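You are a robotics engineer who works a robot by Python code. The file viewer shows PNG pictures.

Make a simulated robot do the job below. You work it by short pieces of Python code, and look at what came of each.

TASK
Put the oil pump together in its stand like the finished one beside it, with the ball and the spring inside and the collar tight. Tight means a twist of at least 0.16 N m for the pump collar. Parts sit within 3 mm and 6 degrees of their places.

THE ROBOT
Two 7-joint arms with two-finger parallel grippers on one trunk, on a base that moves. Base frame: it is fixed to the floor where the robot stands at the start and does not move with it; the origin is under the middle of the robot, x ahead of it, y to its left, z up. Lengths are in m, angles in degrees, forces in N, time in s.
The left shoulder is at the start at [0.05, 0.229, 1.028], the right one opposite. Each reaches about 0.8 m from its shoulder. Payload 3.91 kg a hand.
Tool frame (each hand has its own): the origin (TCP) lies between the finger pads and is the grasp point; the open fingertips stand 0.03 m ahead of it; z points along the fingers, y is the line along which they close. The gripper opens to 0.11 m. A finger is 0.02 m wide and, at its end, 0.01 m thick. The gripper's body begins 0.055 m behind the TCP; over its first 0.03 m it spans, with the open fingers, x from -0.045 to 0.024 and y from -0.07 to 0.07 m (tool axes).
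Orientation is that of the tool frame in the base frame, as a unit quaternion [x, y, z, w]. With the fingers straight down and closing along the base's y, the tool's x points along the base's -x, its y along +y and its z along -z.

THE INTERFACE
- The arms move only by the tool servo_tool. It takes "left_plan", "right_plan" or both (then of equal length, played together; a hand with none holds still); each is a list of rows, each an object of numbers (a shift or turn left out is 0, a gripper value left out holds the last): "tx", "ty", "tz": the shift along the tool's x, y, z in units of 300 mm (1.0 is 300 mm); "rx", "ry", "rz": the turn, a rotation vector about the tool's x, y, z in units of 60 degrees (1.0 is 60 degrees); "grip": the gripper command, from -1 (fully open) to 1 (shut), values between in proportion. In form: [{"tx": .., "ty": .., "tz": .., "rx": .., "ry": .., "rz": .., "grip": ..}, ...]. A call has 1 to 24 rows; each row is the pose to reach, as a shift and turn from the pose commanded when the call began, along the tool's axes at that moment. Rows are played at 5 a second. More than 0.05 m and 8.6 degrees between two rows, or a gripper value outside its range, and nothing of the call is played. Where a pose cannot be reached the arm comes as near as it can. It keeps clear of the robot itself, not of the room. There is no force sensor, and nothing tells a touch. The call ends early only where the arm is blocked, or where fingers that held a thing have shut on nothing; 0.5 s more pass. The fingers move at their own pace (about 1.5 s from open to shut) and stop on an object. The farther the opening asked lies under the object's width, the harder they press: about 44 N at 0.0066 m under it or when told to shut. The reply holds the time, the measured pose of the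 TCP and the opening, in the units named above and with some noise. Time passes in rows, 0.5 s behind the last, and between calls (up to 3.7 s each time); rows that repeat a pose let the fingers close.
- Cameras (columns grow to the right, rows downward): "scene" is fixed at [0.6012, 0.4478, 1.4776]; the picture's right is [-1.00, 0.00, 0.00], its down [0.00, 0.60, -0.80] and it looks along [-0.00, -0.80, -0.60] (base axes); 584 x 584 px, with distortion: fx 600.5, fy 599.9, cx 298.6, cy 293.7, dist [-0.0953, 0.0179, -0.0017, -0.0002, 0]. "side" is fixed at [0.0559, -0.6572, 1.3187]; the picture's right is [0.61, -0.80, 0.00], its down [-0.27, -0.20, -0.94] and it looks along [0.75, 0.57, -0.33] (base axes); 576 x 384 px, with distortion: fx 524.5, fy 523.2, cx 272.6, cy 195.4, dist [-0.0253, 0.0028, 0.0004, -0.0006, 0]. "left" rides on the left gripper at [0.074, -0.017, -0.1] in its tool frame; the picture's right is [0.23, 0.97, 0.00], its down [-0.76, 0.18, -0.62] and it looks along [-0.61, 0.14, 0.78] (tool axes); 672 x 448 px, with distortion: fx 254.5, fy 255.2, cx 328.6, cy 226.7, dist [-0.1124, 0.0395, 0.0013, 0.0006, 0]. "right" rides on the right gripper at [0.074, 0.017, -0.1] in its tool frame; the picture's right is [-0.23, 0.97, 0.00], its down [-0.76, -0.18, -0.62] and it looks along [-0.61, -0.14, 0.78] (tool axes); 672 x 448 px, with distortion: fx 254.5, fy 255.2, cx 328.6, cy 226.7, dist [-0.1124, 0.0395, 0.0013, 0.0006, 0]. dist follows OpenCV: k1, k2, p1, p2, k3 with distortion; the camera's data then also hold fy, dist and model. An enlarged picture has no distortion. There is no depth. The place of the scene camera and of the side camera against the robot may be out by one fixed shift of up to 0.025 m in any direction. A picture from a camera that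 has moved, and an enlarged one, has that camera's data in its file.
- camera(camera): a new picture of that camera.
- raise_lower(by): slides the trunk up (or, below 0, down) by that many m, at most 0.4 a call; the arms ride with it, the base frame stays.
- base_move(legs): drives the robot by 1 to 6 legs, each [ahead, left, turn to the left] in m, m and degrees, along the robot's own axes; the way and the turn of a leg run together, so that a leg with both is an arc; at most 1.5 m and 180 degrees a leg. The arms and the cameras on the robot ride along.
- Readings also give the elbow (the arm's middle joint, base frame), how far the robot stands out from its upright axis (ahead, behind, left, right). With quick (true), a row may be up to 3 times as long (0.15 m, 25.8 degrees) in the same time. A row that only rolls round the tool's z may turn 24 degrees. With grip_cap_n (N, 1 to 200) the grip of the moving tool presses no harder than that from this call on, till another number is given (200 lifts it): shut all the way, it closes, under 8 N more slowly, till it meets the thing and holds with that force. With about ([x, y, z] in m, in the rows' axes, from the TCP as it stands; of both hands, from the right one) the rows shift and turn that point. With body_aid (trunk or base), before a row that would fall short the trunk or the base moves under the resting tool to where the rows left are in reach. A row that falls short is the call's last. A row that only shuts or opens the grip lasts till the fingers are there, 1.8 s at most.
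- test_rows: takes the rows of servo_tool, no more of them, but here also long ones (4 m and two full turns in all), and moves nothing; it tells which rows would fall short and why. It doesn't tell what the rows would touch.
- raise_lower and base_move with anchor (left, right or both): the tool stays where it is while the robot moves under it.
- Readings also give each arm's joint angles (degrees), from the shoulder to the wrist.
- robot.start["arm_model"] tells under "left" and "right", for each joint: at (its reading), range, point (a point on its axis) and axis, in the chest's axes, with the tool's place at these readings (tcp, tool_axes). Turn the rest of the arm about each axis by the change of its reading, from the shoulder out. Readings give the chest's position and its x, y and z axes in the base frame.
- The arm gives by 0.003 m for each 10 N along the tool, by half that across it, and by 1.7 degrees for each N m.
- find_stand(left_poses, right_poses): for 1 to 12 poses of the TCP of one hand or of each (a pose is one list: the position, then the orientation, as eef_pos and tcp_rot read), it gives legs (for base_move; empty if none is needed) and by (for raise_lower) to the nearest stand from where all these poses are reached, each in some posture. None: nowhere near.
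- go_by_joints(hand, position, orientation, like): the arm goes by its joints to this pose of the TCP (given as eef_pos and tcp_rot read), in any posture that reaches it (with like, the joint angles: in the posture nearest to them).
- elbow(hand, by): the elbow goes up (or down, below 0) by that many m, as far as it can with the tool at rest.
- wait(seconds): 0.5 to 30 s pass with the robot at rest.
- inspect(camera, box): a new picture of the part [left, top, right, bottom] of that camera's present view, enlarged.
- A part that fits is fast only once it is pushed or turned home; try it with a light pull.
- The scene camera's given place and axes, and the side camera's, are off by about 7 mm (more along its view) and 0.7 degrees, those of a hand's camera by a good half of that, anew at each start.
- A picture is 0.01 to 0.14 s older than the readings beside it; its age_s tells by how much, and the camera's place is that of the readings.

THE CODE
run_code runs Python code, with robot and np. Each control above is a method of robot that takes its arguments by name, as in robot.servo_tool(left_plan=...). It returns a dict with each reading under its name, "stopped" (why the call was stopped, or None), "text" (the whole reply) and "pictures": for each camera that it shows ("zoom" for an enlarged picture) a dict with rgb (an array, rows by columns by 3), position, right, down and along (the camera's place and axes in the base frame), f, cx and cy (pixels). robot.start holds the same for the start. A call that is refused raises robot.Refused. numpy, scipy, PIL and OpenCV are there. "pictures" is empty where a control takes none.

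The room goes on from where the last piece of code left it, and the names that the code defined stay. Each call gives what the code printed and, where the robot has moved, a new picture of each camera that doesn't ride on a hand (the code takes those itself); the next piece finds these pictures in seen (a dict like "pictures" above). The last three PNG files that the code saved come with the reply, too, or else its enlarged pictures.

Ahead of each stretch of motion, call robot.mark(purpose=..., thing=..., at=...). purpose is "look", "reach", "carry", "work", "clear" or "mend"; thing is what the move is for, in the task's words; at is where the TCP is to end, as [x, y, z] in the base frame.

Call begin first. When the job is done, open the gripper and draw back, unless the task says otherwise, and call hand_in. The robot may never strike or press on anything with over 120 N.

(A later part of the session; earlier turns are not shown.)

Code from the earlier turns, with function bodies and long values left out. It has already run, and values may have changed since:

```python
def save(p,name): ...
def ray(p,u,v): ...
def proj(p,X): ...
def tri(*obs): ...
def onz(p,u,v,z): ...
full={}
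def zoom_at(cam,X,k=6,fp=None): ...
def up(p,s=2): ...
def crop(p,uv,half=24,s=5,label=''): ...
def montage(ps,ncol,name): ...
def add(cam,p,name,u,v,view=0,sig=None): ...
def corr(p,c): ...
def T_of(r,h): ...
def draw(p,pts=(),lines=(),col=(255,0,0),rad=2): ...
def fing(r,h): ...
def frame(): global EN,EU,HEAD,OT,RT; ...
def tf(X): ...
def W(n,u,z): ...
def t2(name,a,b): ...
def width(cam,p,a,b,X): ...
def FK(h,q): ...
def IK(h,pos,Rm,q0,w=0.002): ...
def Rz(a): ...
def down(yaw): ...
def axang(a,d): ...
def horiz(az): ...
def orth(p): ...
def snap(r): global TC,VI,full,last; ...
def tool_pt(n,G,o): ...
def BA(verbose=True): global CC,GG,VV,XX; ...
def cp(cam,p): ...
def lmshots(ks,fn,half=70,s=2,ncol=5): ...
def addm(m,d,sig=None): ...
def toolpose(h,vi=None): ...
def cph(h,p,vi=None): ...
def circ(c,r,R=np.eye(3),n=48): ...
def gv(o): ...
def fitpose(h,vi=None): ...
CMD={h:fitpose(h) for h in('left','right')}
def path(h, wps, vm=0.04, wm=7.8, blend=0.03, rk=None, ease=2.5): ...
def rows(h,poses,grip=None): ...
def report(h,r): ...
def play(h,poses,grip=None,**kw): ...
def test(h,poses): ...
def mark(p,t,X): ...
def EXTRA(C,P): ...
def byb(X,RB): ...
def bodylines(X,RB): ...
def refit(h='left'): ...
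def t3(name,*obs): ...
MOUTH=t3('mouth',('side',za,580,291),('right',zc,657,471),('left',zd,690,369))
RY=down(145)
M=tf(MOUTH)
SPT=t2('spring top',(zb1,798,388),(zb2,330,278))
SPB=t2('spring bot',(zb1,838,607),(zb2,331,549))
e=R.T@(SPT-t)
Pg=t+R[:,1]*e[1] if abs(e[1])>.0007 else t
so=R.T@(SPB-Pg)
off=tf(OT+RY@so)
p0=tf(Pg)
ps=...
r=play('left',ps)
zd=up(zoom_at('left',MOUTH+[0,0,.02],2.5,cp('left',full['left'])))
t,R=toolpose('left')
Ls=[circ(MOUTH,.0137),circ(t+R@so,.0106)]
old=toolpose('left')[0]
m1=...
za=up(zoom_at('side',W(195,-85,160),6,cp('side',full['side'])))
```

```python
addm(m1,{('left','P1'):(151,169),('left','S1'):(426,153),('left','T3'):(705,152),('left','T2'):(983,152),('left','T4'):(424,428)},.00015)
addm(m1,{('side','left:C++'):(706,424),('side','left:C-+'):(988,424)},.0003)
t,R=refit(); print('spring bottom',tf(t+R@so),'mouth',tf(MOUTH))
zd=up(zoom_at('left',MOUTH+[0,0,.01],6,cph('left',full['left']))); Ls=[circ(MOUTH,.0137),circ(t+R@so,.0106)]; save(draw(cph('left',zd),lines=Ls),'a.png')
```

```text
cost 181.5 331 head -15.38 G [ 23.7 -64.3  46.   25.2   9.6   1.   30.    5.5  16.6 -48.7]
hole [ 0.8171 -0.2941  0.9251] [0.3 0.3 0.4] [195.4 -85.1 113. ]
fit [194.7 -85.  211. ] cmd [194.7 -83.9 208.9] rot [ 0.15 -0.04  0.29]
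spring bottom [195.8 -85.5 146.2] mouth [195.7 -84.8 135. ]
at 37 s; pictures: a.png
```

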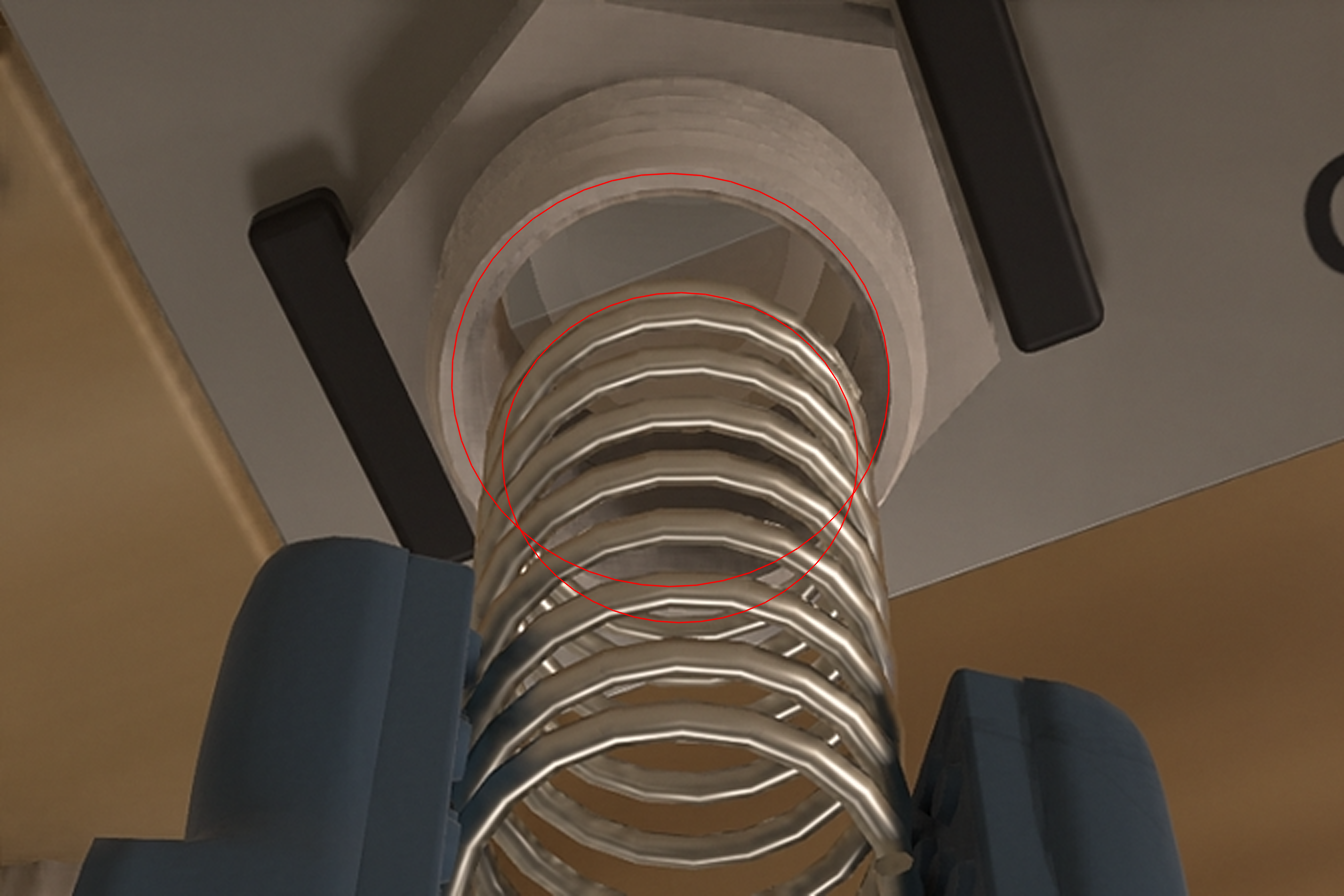

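```python
CMD['left']=(t,R); MOUTH=W(195.35,-84.9,135); M=tf(MOUTH)
ps=[(W(M[0]-off[0],M[1]-off[1],z),RY) for z in (209,205,200,194,186,178,172,169,168)]
r=play('left',ps)
zd=up(zoom_at('left',MOUTH,3,cp('left',full['left']))); save(zd,'a.png')
za=up(zoom_at('side',W(195,-85,110),5,cp('side',full['side']))); save(za,'b.png')
```

```text
t=39.4 stopped=None cmd [194.4 -84.2 168. ] read [196.1 -84.5 166.8] cam [192.5 -84.2 166.6] rot err [-0.2  -0.11  0.09] open 0.0225 q [82.2, 4.0, -83.2, 68.9, -99.5, 92.8, 29.3] chest z 1.1955
at 39 s; pictures: scene, side, a.png, b.png
```

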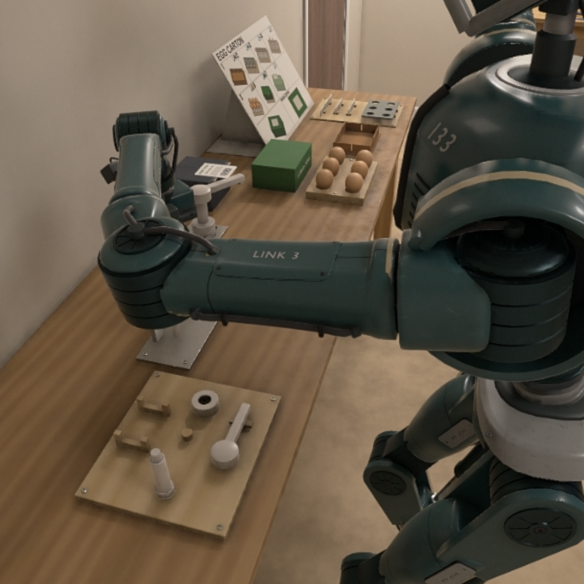

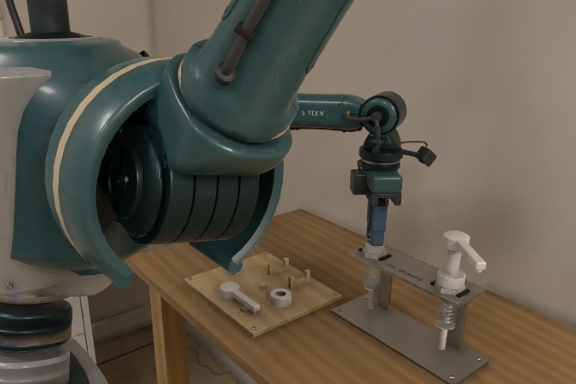

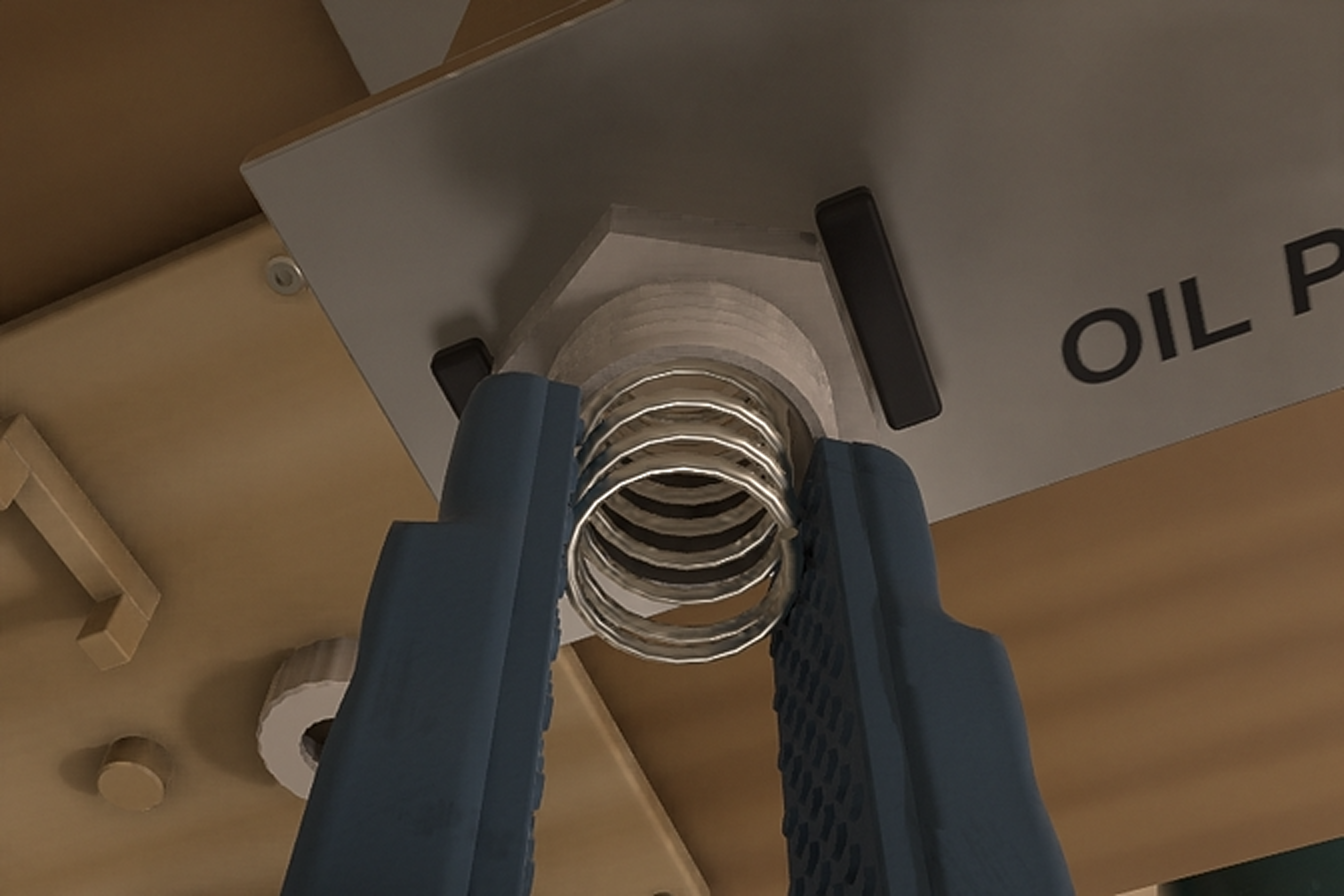

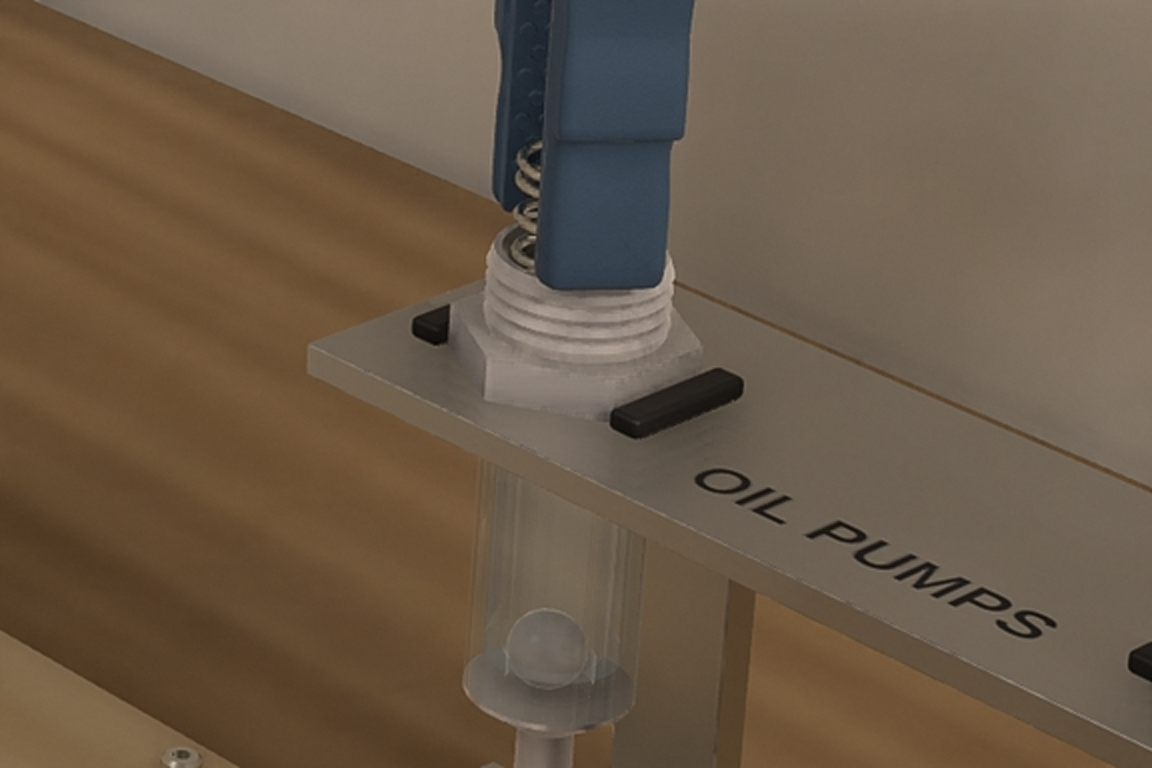

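```python
mark('clear','spring',CMD['left'][0])
r=play('left',[CMD['left']],gv(35))
pl=tf(XX['ptop']); mark('reach','plunger',W(pl[0],pl[1],75))
p0=tf(CMD['left'][0])
ps=path('left',[(W(p0[0],p0[1],198),RY),(W(pl[0],pl[1],170),RY),(W(pl[0],pl[1],75),RY)],blend=[.02,.04],ease=3.5)
r=play('left',ps)
za=up(zoom_at('side',W(195,-85,90),5,cp('side',full['side']))); save(draw(cp('side',za),lines=[circ(W(M[0],M[1],60),.0106),circ(MOUTH,.0137)]),'a.png')
zd=up(zoom_at('left',W(pl[0],pl[1],45),2.5,cp('left',full['left']))); save(draw(cp('left',zd),lines=[circ(XX['ptop'],.005),circ(W(pl[0],pl[1],-2.6),.012)]),'b.png')
zs_m=up(zoom_at('scene',MOUTH,6,cp('scene',full['scene'])),1.6); save(draw(cp('scene',zs_m),lines=[circ(MOUTH,.0137),circ(W(M[0],M[1],60),.0106)]),'c.png')
```

```text
t=40.0 stopped=None cmd [194.4 -84.2 168. ] read [196.2 -84.5 166.6] cam [192.6 -84.1 166.4] rot err [-0.2  -0.1   0.09] open 0.0355 q [82.2, 4.0, -83.2, 68.9, -99.5, 92.8, 29.3] chest z 1.1955
t=43.1 stopped=None cmd [ 86.  191.8  75. ] read [ 88.4 190.9  72.9] cam [ 86.3 190.   72. ] rot err [-0.11 -0.19 -0.09] open 0.0355 q [66.1, 57.4, -84.3, 113.1, -107.5, 81.6, 21.4] chest z 1.1955
at 43 s; pictures: scene, side, a.png, b.png, c.png
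```

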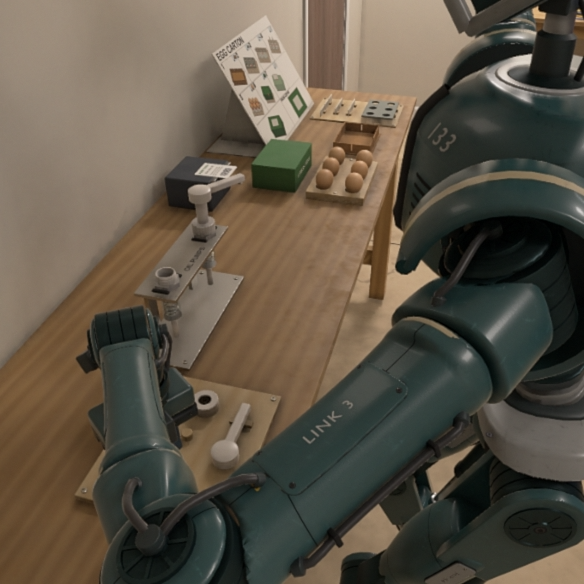

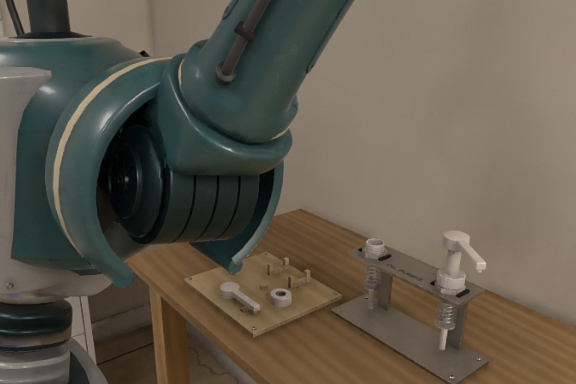

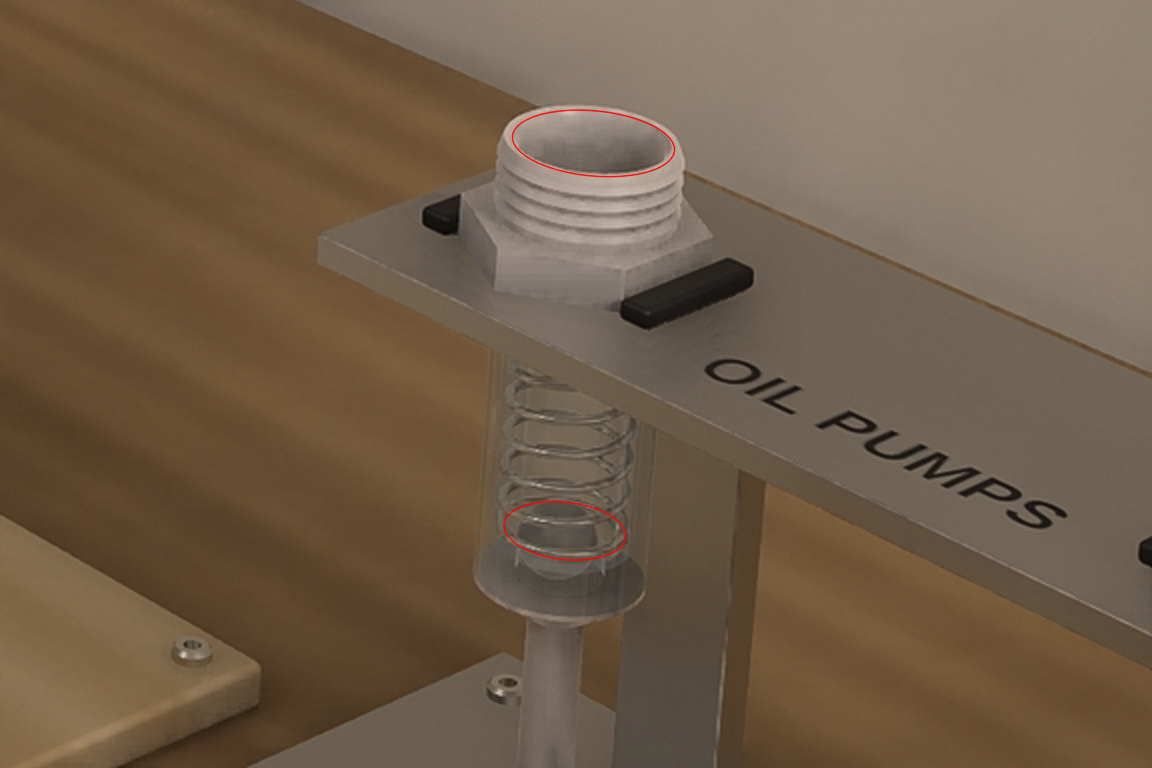

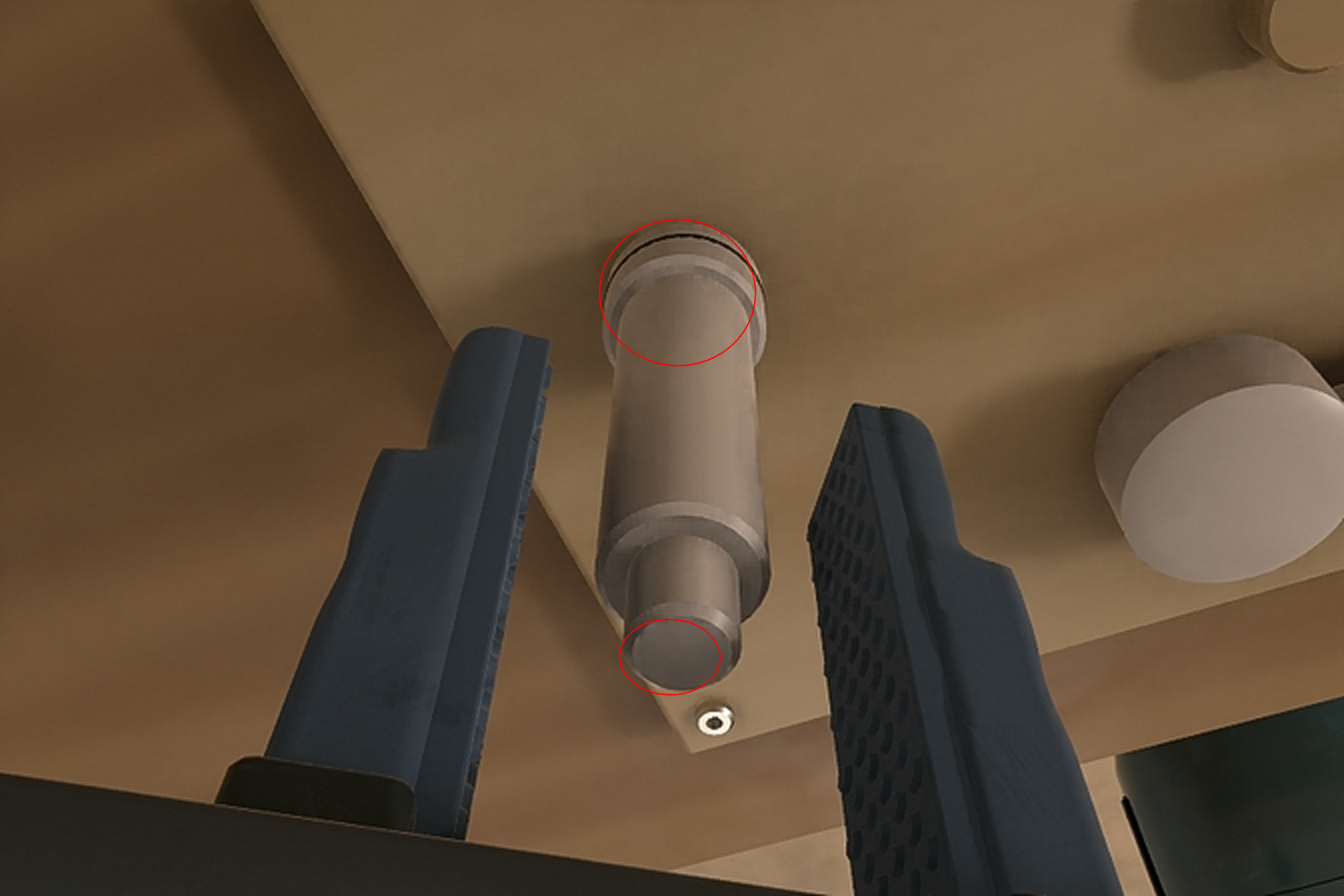

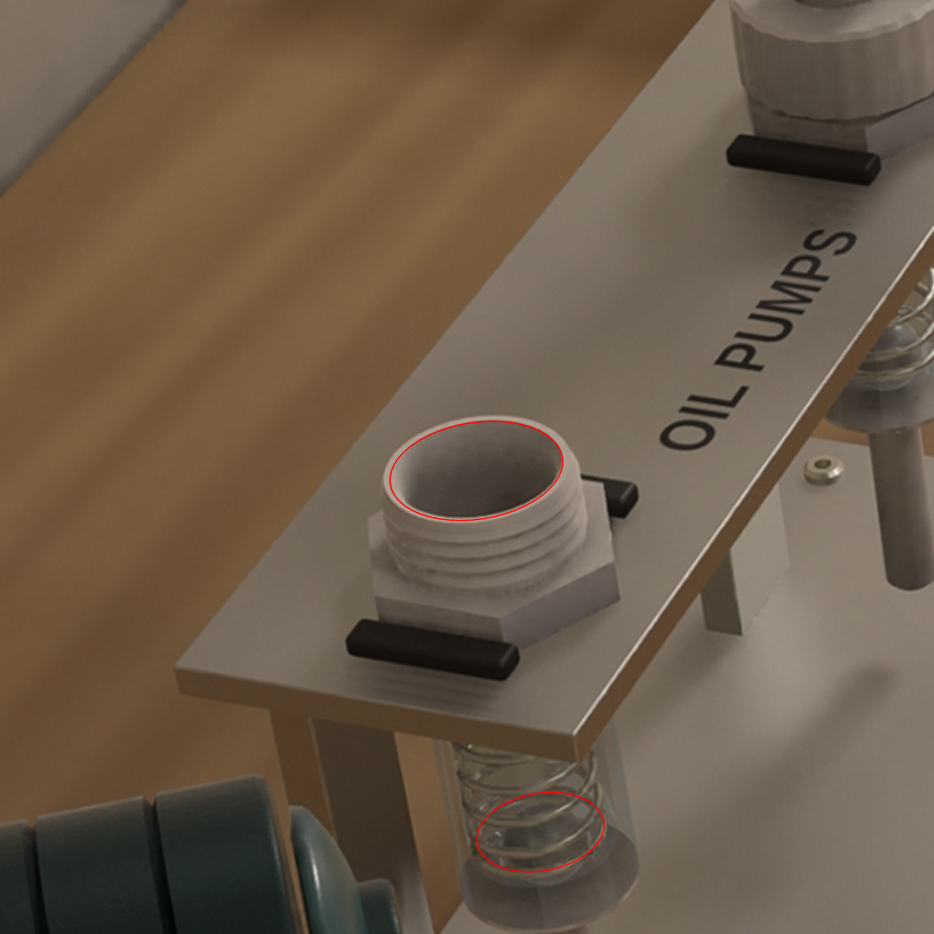

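```python
add('left',zd,'ptop',683,651,view=VI,sig=.00015); add('left',zd,'T1',714,723,view=VI,sig=.0002)
t,R=refit(); CMD['left']=(t,R); e=R.T@(XX['ptop']-t); print('top in tool',e*1000)
assert abs(e[0])<.003 and abs(e[1])<.0025
mv=abs(e[1])>.0007; Pg=t+R[:,1]*e[1] if mv else t
r=play('left',[(Pg,R)]*(2 if mv else 1),[None,1.0] if mv else 1.0,grip_cap_n=25)
assert .016<r['left_opening']<.021
po=R.T@(W(pl[0],pl[1],-2.6)-Pg); po[1]=0; print(po); off=tf(OT+RY@po)
mark('carry','plunger',W(M[0]-off[0],M[1]-off[1],110-off[2]))
p0=tf(Pg)
ps=path('left',[(W(p0[0],p0[1],110),RY),(W(p0[0]+25,p0[1]-60,225),RY),(W(M[0]-off[0],M[1]-off[1],245),RY),(W(M[0]-off[0],M[1]-off[1],142-off[2]),RY)],blend=[.01,.05,.02],ease=3.5)
r=play('left',ps)
za=up(zoom_at('side',W(195,-85,160),6,cp('side',full['side']))); t,R=toolpose('left'); Ls=[circ(MOUTH,.0137),circ(t+R@po,.012)]; save(draw(cp('side',za),lines=Ls),'b.png')
m1=lmshots([('left',k) for k in 'P1 S1 T3 T2 T4'.split()]+[('side',k) for k in 'left:C++ left:C-+'.split()],'c.png',half=70,s=2,ncol=4)
```

```text
cost 185.7 335 head -15.39 G [ 23.7 -64.2  46.   25.2   9.6   1.   30.    5.5  16.6 -48.7]
hole [ 0.817  -0.2942  0.925 ] [0.3 0.3 0.4] [195.4 -85.1 113. ]
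fit [ 86.4 191.3  72.5] cmd [ 86.  191.9  75. ] rot [-0.16 -0.15 -0.03]
top in tool [-0.5802 -0.1353 -8.9399]
t=44.5 stopped=None cmd [ 86.4 191.3  72.5] read [ 87.7 191.   74.3] cam [ 86.1 191.8  73.9] rot err [ 0.   -0.   -0.02] open 0.0181 q [66.1, 57.6, -84.3, 113.2, -107.6, 81.6, 21.3] chest z 1.1955
[-0.0009  0.      0.0751]
t=47.6 stopped=None cmd [196.1 -85.4 217.1] read [195.6 -85.6 219.9] cam [194.6 -84.5 218.6] rot err [-0.14 -0.09  0.04] open 0.0181 q [87.1, 3.4, -80.7, 68.3, -96.1, 97.3, 29.4] chest z 1.1958
at 48 s; pictures: scene, side, b.png, c.png
```

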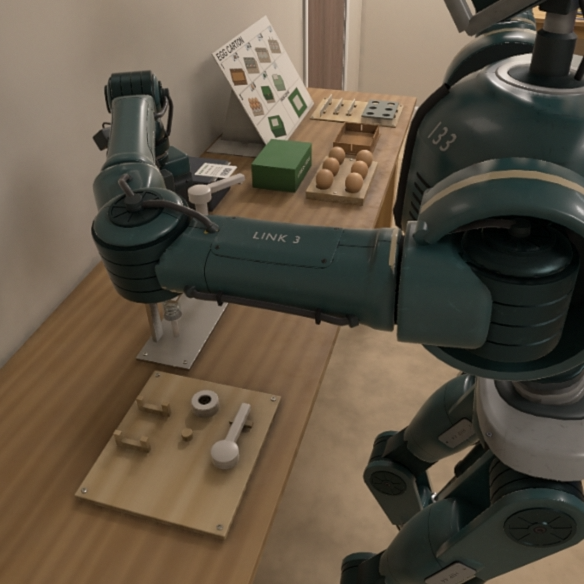

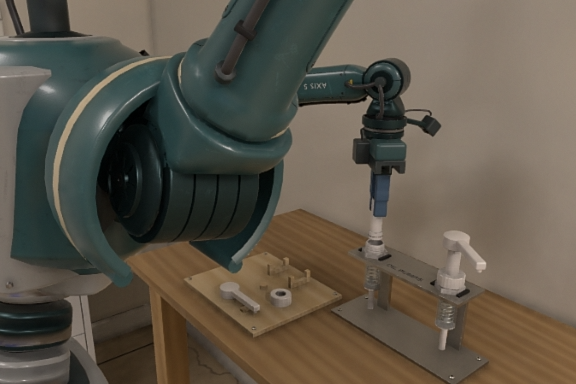

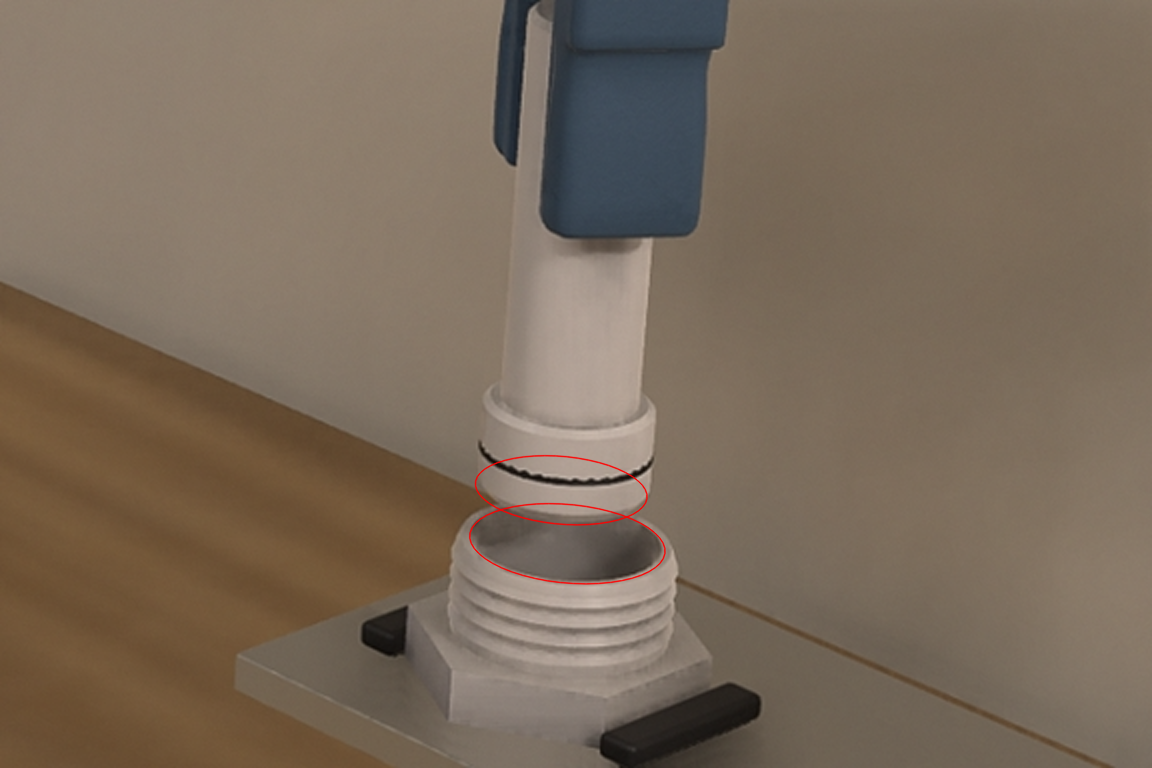

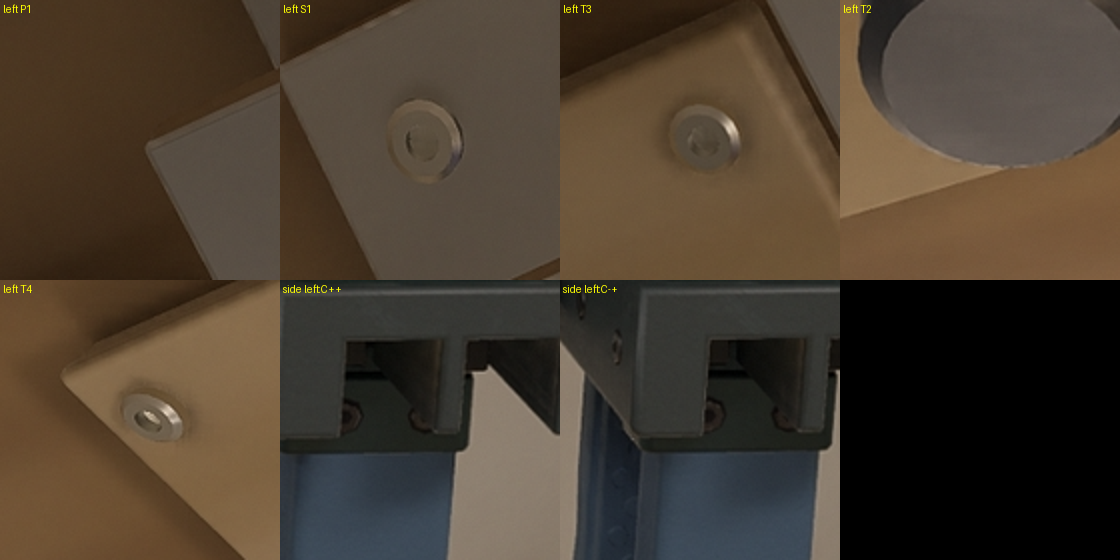

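```python
addm(m1,{('left','P1'):(146,153),('left','S1'):(422,143),('left','T3'):(703,141),('left','T4'):(148,419)},.00015)
addm(m1,{('side','left:C++'):(426,415),('side','left:C-+'):(709,415)},.0003)
t,R=refit(); print('piston',tf(t+R@po))
MOUTH=W(195.3,-84.5,135); M=tf(MOUTH)
CMD['left']=((t+CMD['left'][0])/2,CMD['left'][1])
ps=[(W(M[0]-off[0],M[1]-off[1],z-off[2]),RY) for z in (140,138.3,137.5)]
r=play('left',ps)
za=up(zoom_at('side',W(195,-85,160),6,cp('side',full['side']))); Ls=[circ(MOUTH,.0137),circ(MOUTH+[0,0,.0095],.0122)]; save(draw(cp('side',za),lines=Ls),'b.png')
zd=up(zoom_at('left',MOUTH+[0,0,.005],6,cp('left',full['left']))); save(draw(cp('left',zd),lines=Ls),'a.png')
m1=lmshots([('left',k) for k in 'P1 S1 T3 T4'.split()],'c.png',half=70,s=2,ncol=4)
```

```text
cost 194.7 347 head -15.39 G [ 23.8 -64.3  46.   25.2   9.6   1.   30.    5.5  16.5 -48.7]
hole [ 0.817  -0.2941  0.9251] [0.3 0.3 0.4] [195.4 -85.1 113. ]
fit [195.5 -84.7 219.2] cmd [196.1 -85.4 217.1] rot [-0.07  0.07 -0.  ]
piston [194.7 -84.3 144.1]
t=48.5 stopped=None cmd [196.  -85.  212.6] read [197.1 -85.  213.4] cam [195.5 -85.5 212.4] rot err [-0.09  0.08 -0.06] open 0.0181 q [86.5, 3.3, -81.0, 68.0, -96.5, 96.7, 29.1] chest z 1.1957
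at 49 s; pictures: scene, side, b.png, a.png, c.png
```

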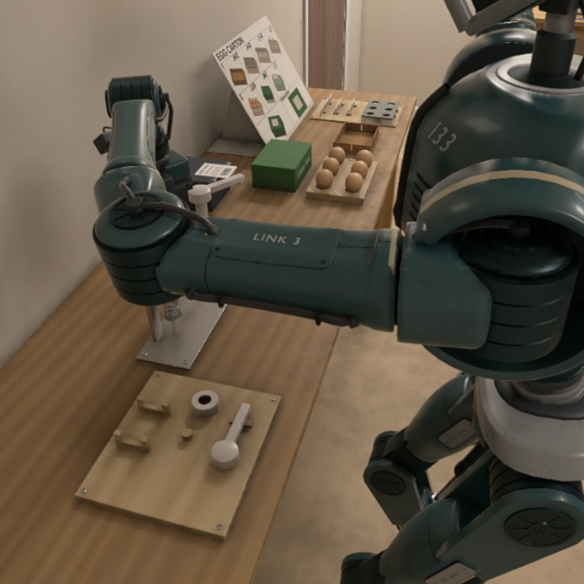

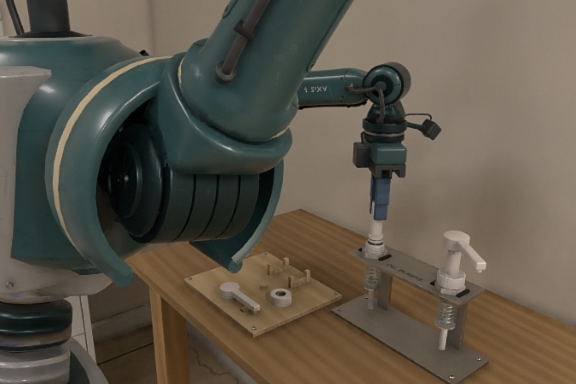

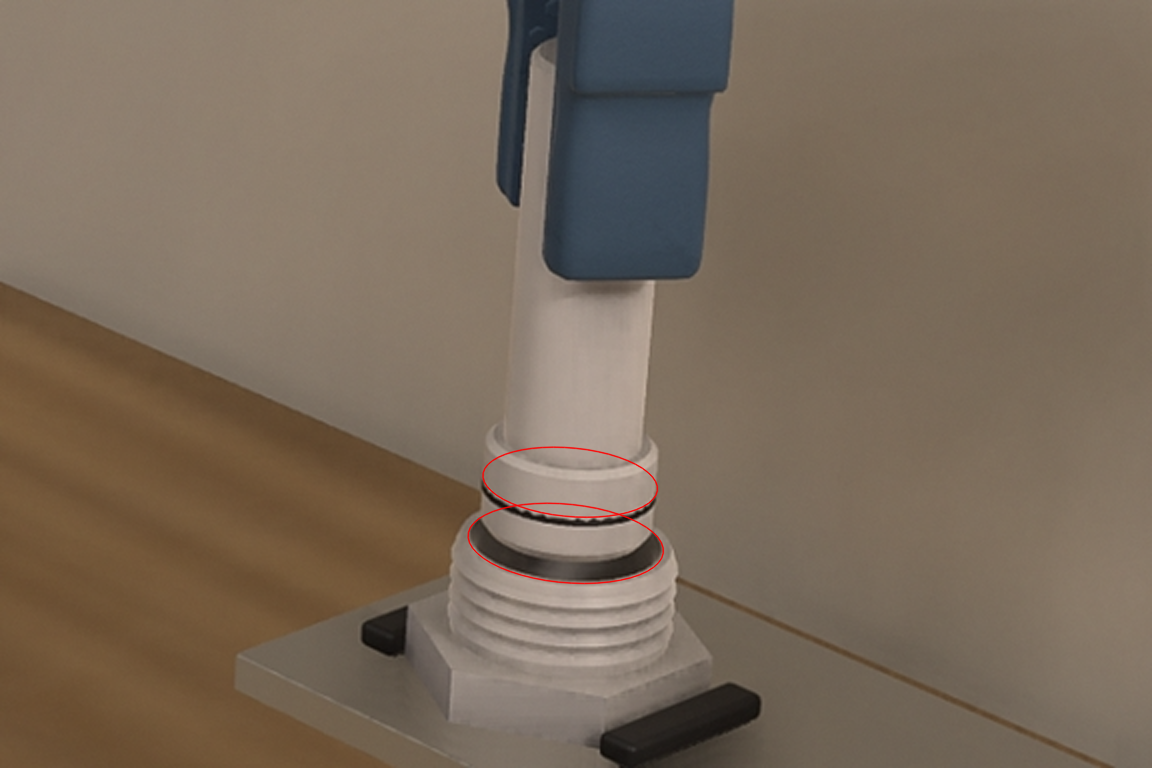

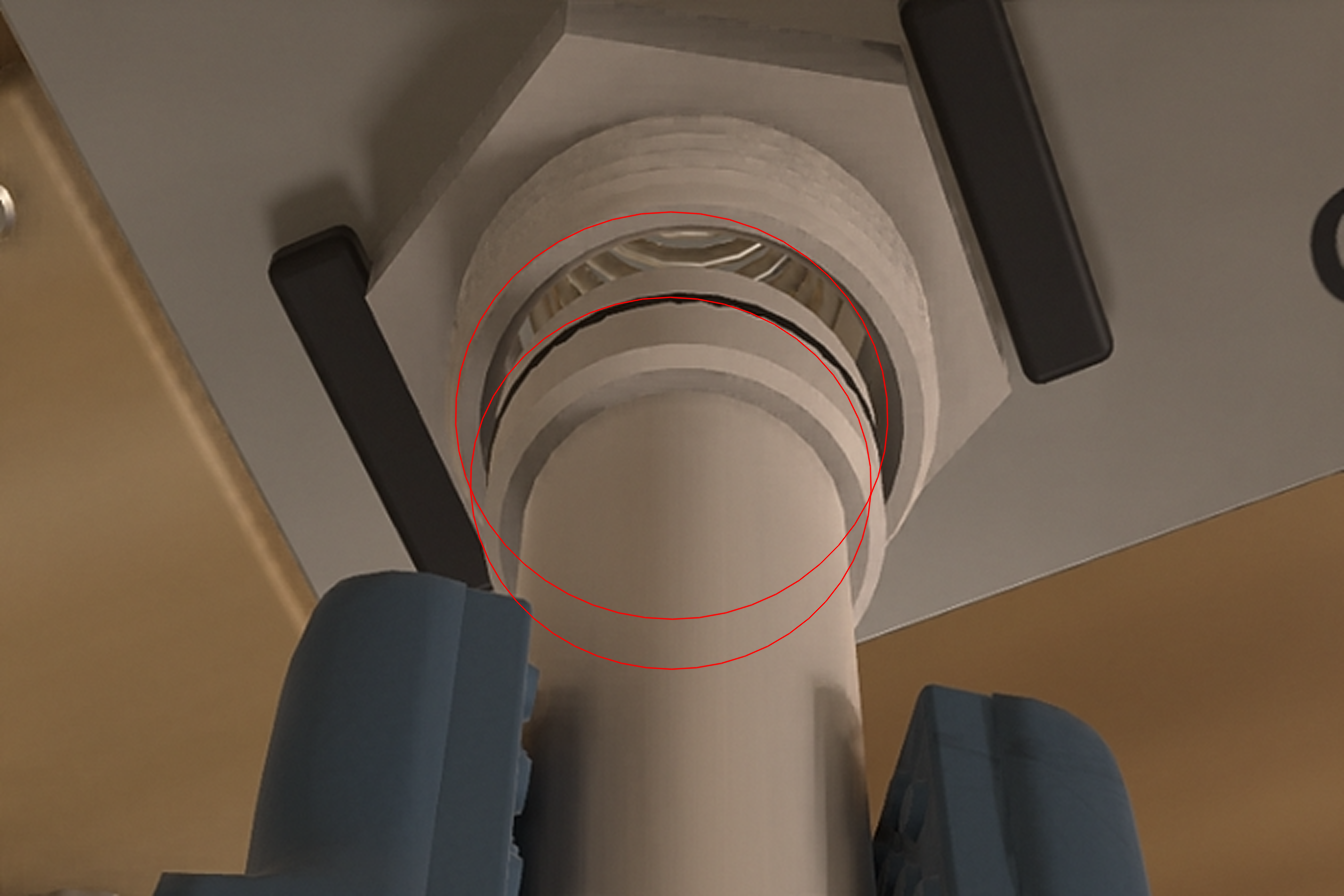

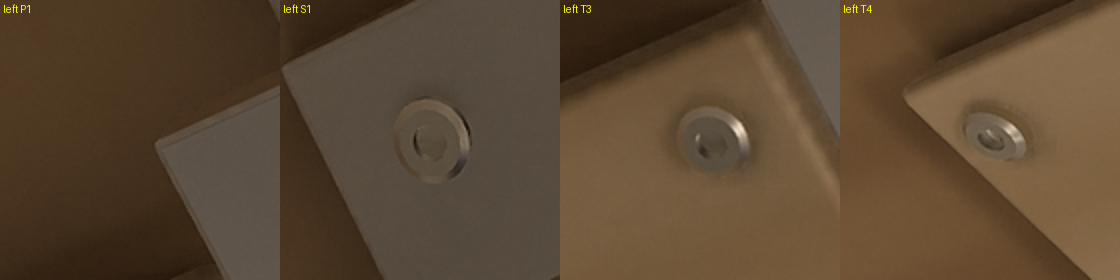

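```python
p0=CMD['left'][0]+RY[:,1]*.00035
ps=[(p0-[0,0,d/1000],RY) for d in (1,3,5.5,9,13,18,23,26.5,27.7)]
r=play('left',ps)
za=up(zoom_at('side',W(195,-85,120),4,cp('side',full['side']))); save(za,'b.png')
zd=up(zoom_at('left',MOUTH+[0,0,.025],3,cp('left',full['left']))); t,R=toolpose('left'); save(draw(cp('left',zd),lines=[circ(t+R@(po-[0,0,.084]),.005)]),'a.png')
```

```text
t=50.4 stopped=None cmd [195.8 -85.3 184.9] read [196.7 -85.5 186.5] cam [194.8 -84.9 185.1] rot err [-0.07  0.08  0.01] open 0.0181 q [84.2, 3.5, -82.6, 68.1, -98.0, 94.3, 29.1] chest z 1.1958
at 50 s; pictures: scene, side, b.png, a.png
```

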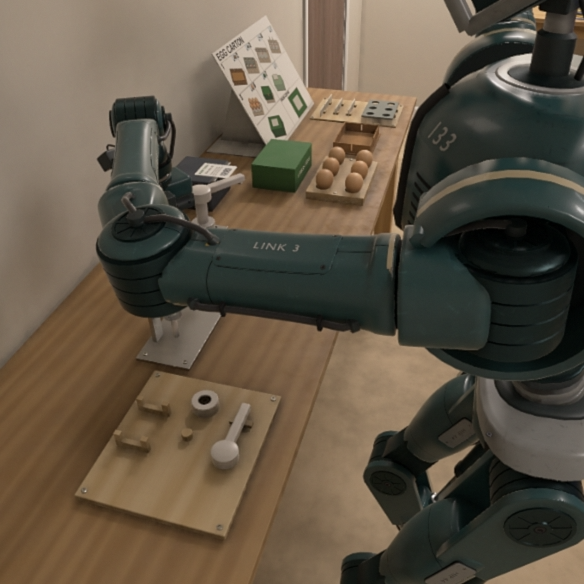

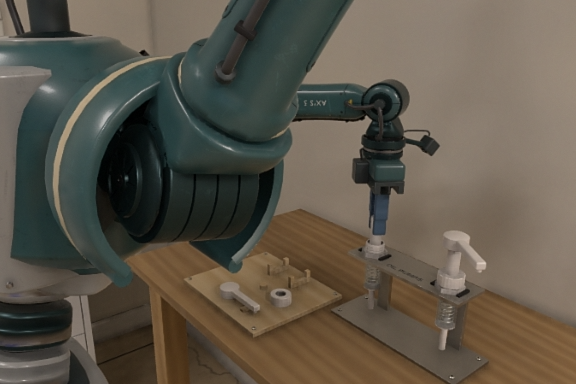

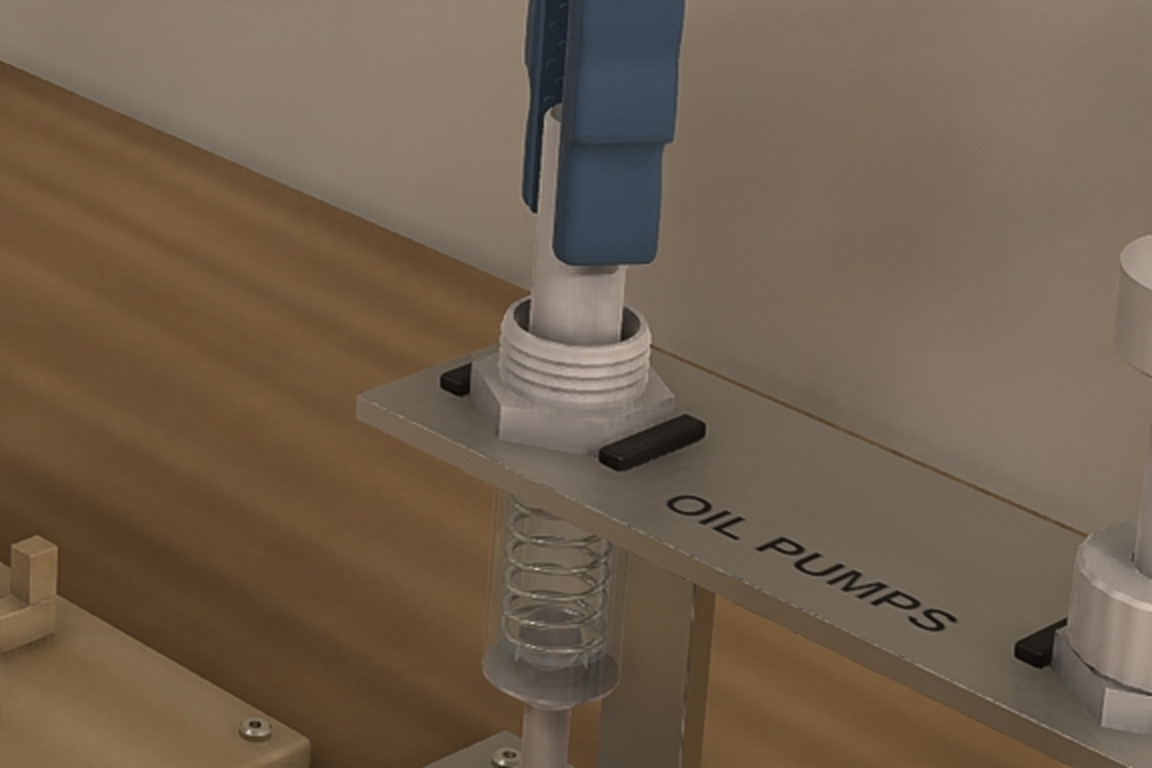

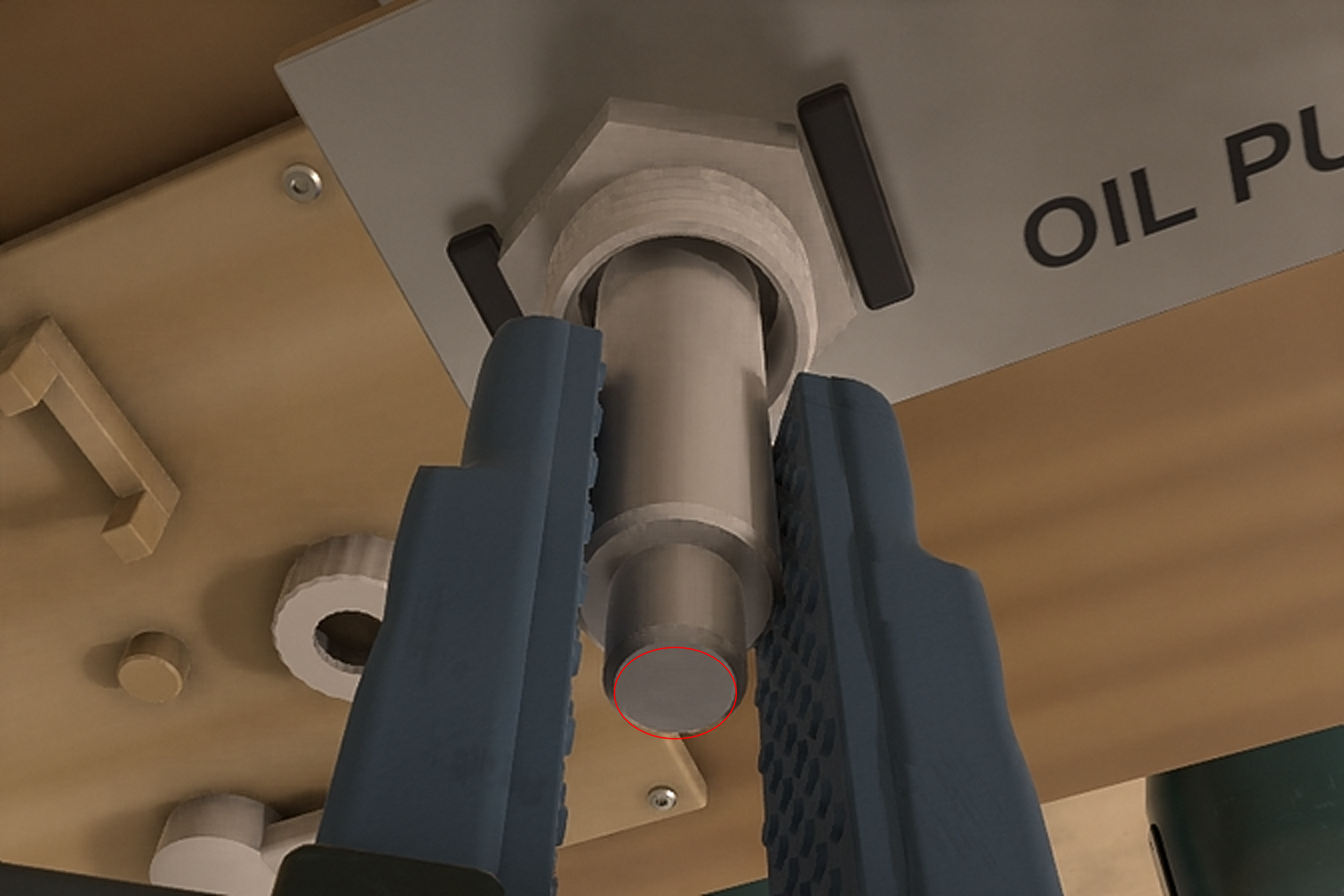

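```python
mark('clear','plunger',CMD['left'][0])
r=play('left',[CMD['left']],gv(32))
c=tf(XX['ctop']); RC=down(270); mark('reach','collar',W(c[0],c[1],32))
p0=tf(CMD['left'][0])
ps=path('left',[(W(p0[0],p0[1],255),down(160)),(W(c[0]+10,c[1]-10,215),down(225)),(W(c[0],c[1],90),RC),(W(c[0],c[1],42),RC)],blend=[.015,.06,.02],ease=3.5,wm=8.4)
print(len(ps)); 
for t_,R_ in ps[:9]: print(tf(t_+R_[:,2]*.03))
r=play('left',ps,gv(54))
za=up(zoom_at('side',W(195,-85,160),6,cp('side',full['side']))); Ls=[circ(MOUTH,.0137),circ(W(M[0],M[1],194),.005)]; save(draw(cp('side',za),lines=Ls),'a.png')
zd=up(zoom_at('left',XX['ctop'],2,cp('left',full['left']))); save(draw(cp('left',zd),lines=[circ(XX['ctop'],.01)]),'b.png')
zc=up(zoom_at('right',W(195,-85,150),6,cp('right',full['right']))); save(draw(cp('right',zc),lines=Ls),'c.png')
```

```text
t=51.1 stopped=None cmd [195.8 -85.3 184.9] read [197.5 -86.1 184.7] cam [195.  -85.  184.8] rot err [-0.14  0.01  0.02] open 0.032 q [84.1, 3.6, -82.7, 68.3, -98.1, 94.1, 29.2] chest z 1.1957
19
[195.8 -85.3 166. ]
[195.8 -85.3 188.1]
[194.1 -83.2 219.4]
[184.9 -71.8 220.4]
[172.8 -56.9 215.3]
[160.7 -42.  210.2]
[148.6 -27.1 205.1]
[136.6 -12.2 200. ]
[125.8   1.1 193.6]
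t=55.3 stopped=None cmd [91.  41.7 42. ] read [92.4 41.9 42. ] cam [91.6 39.9 41.6] rot err [-0.06  0.01 -0.01] open 0.0541 q [62.8, 31.2, -85.4, 103.5, -114.7, 86.0, 162.2] chest z 1.1958
at 55 s; pictures: scene, side, a.png, b.png, c.png
```

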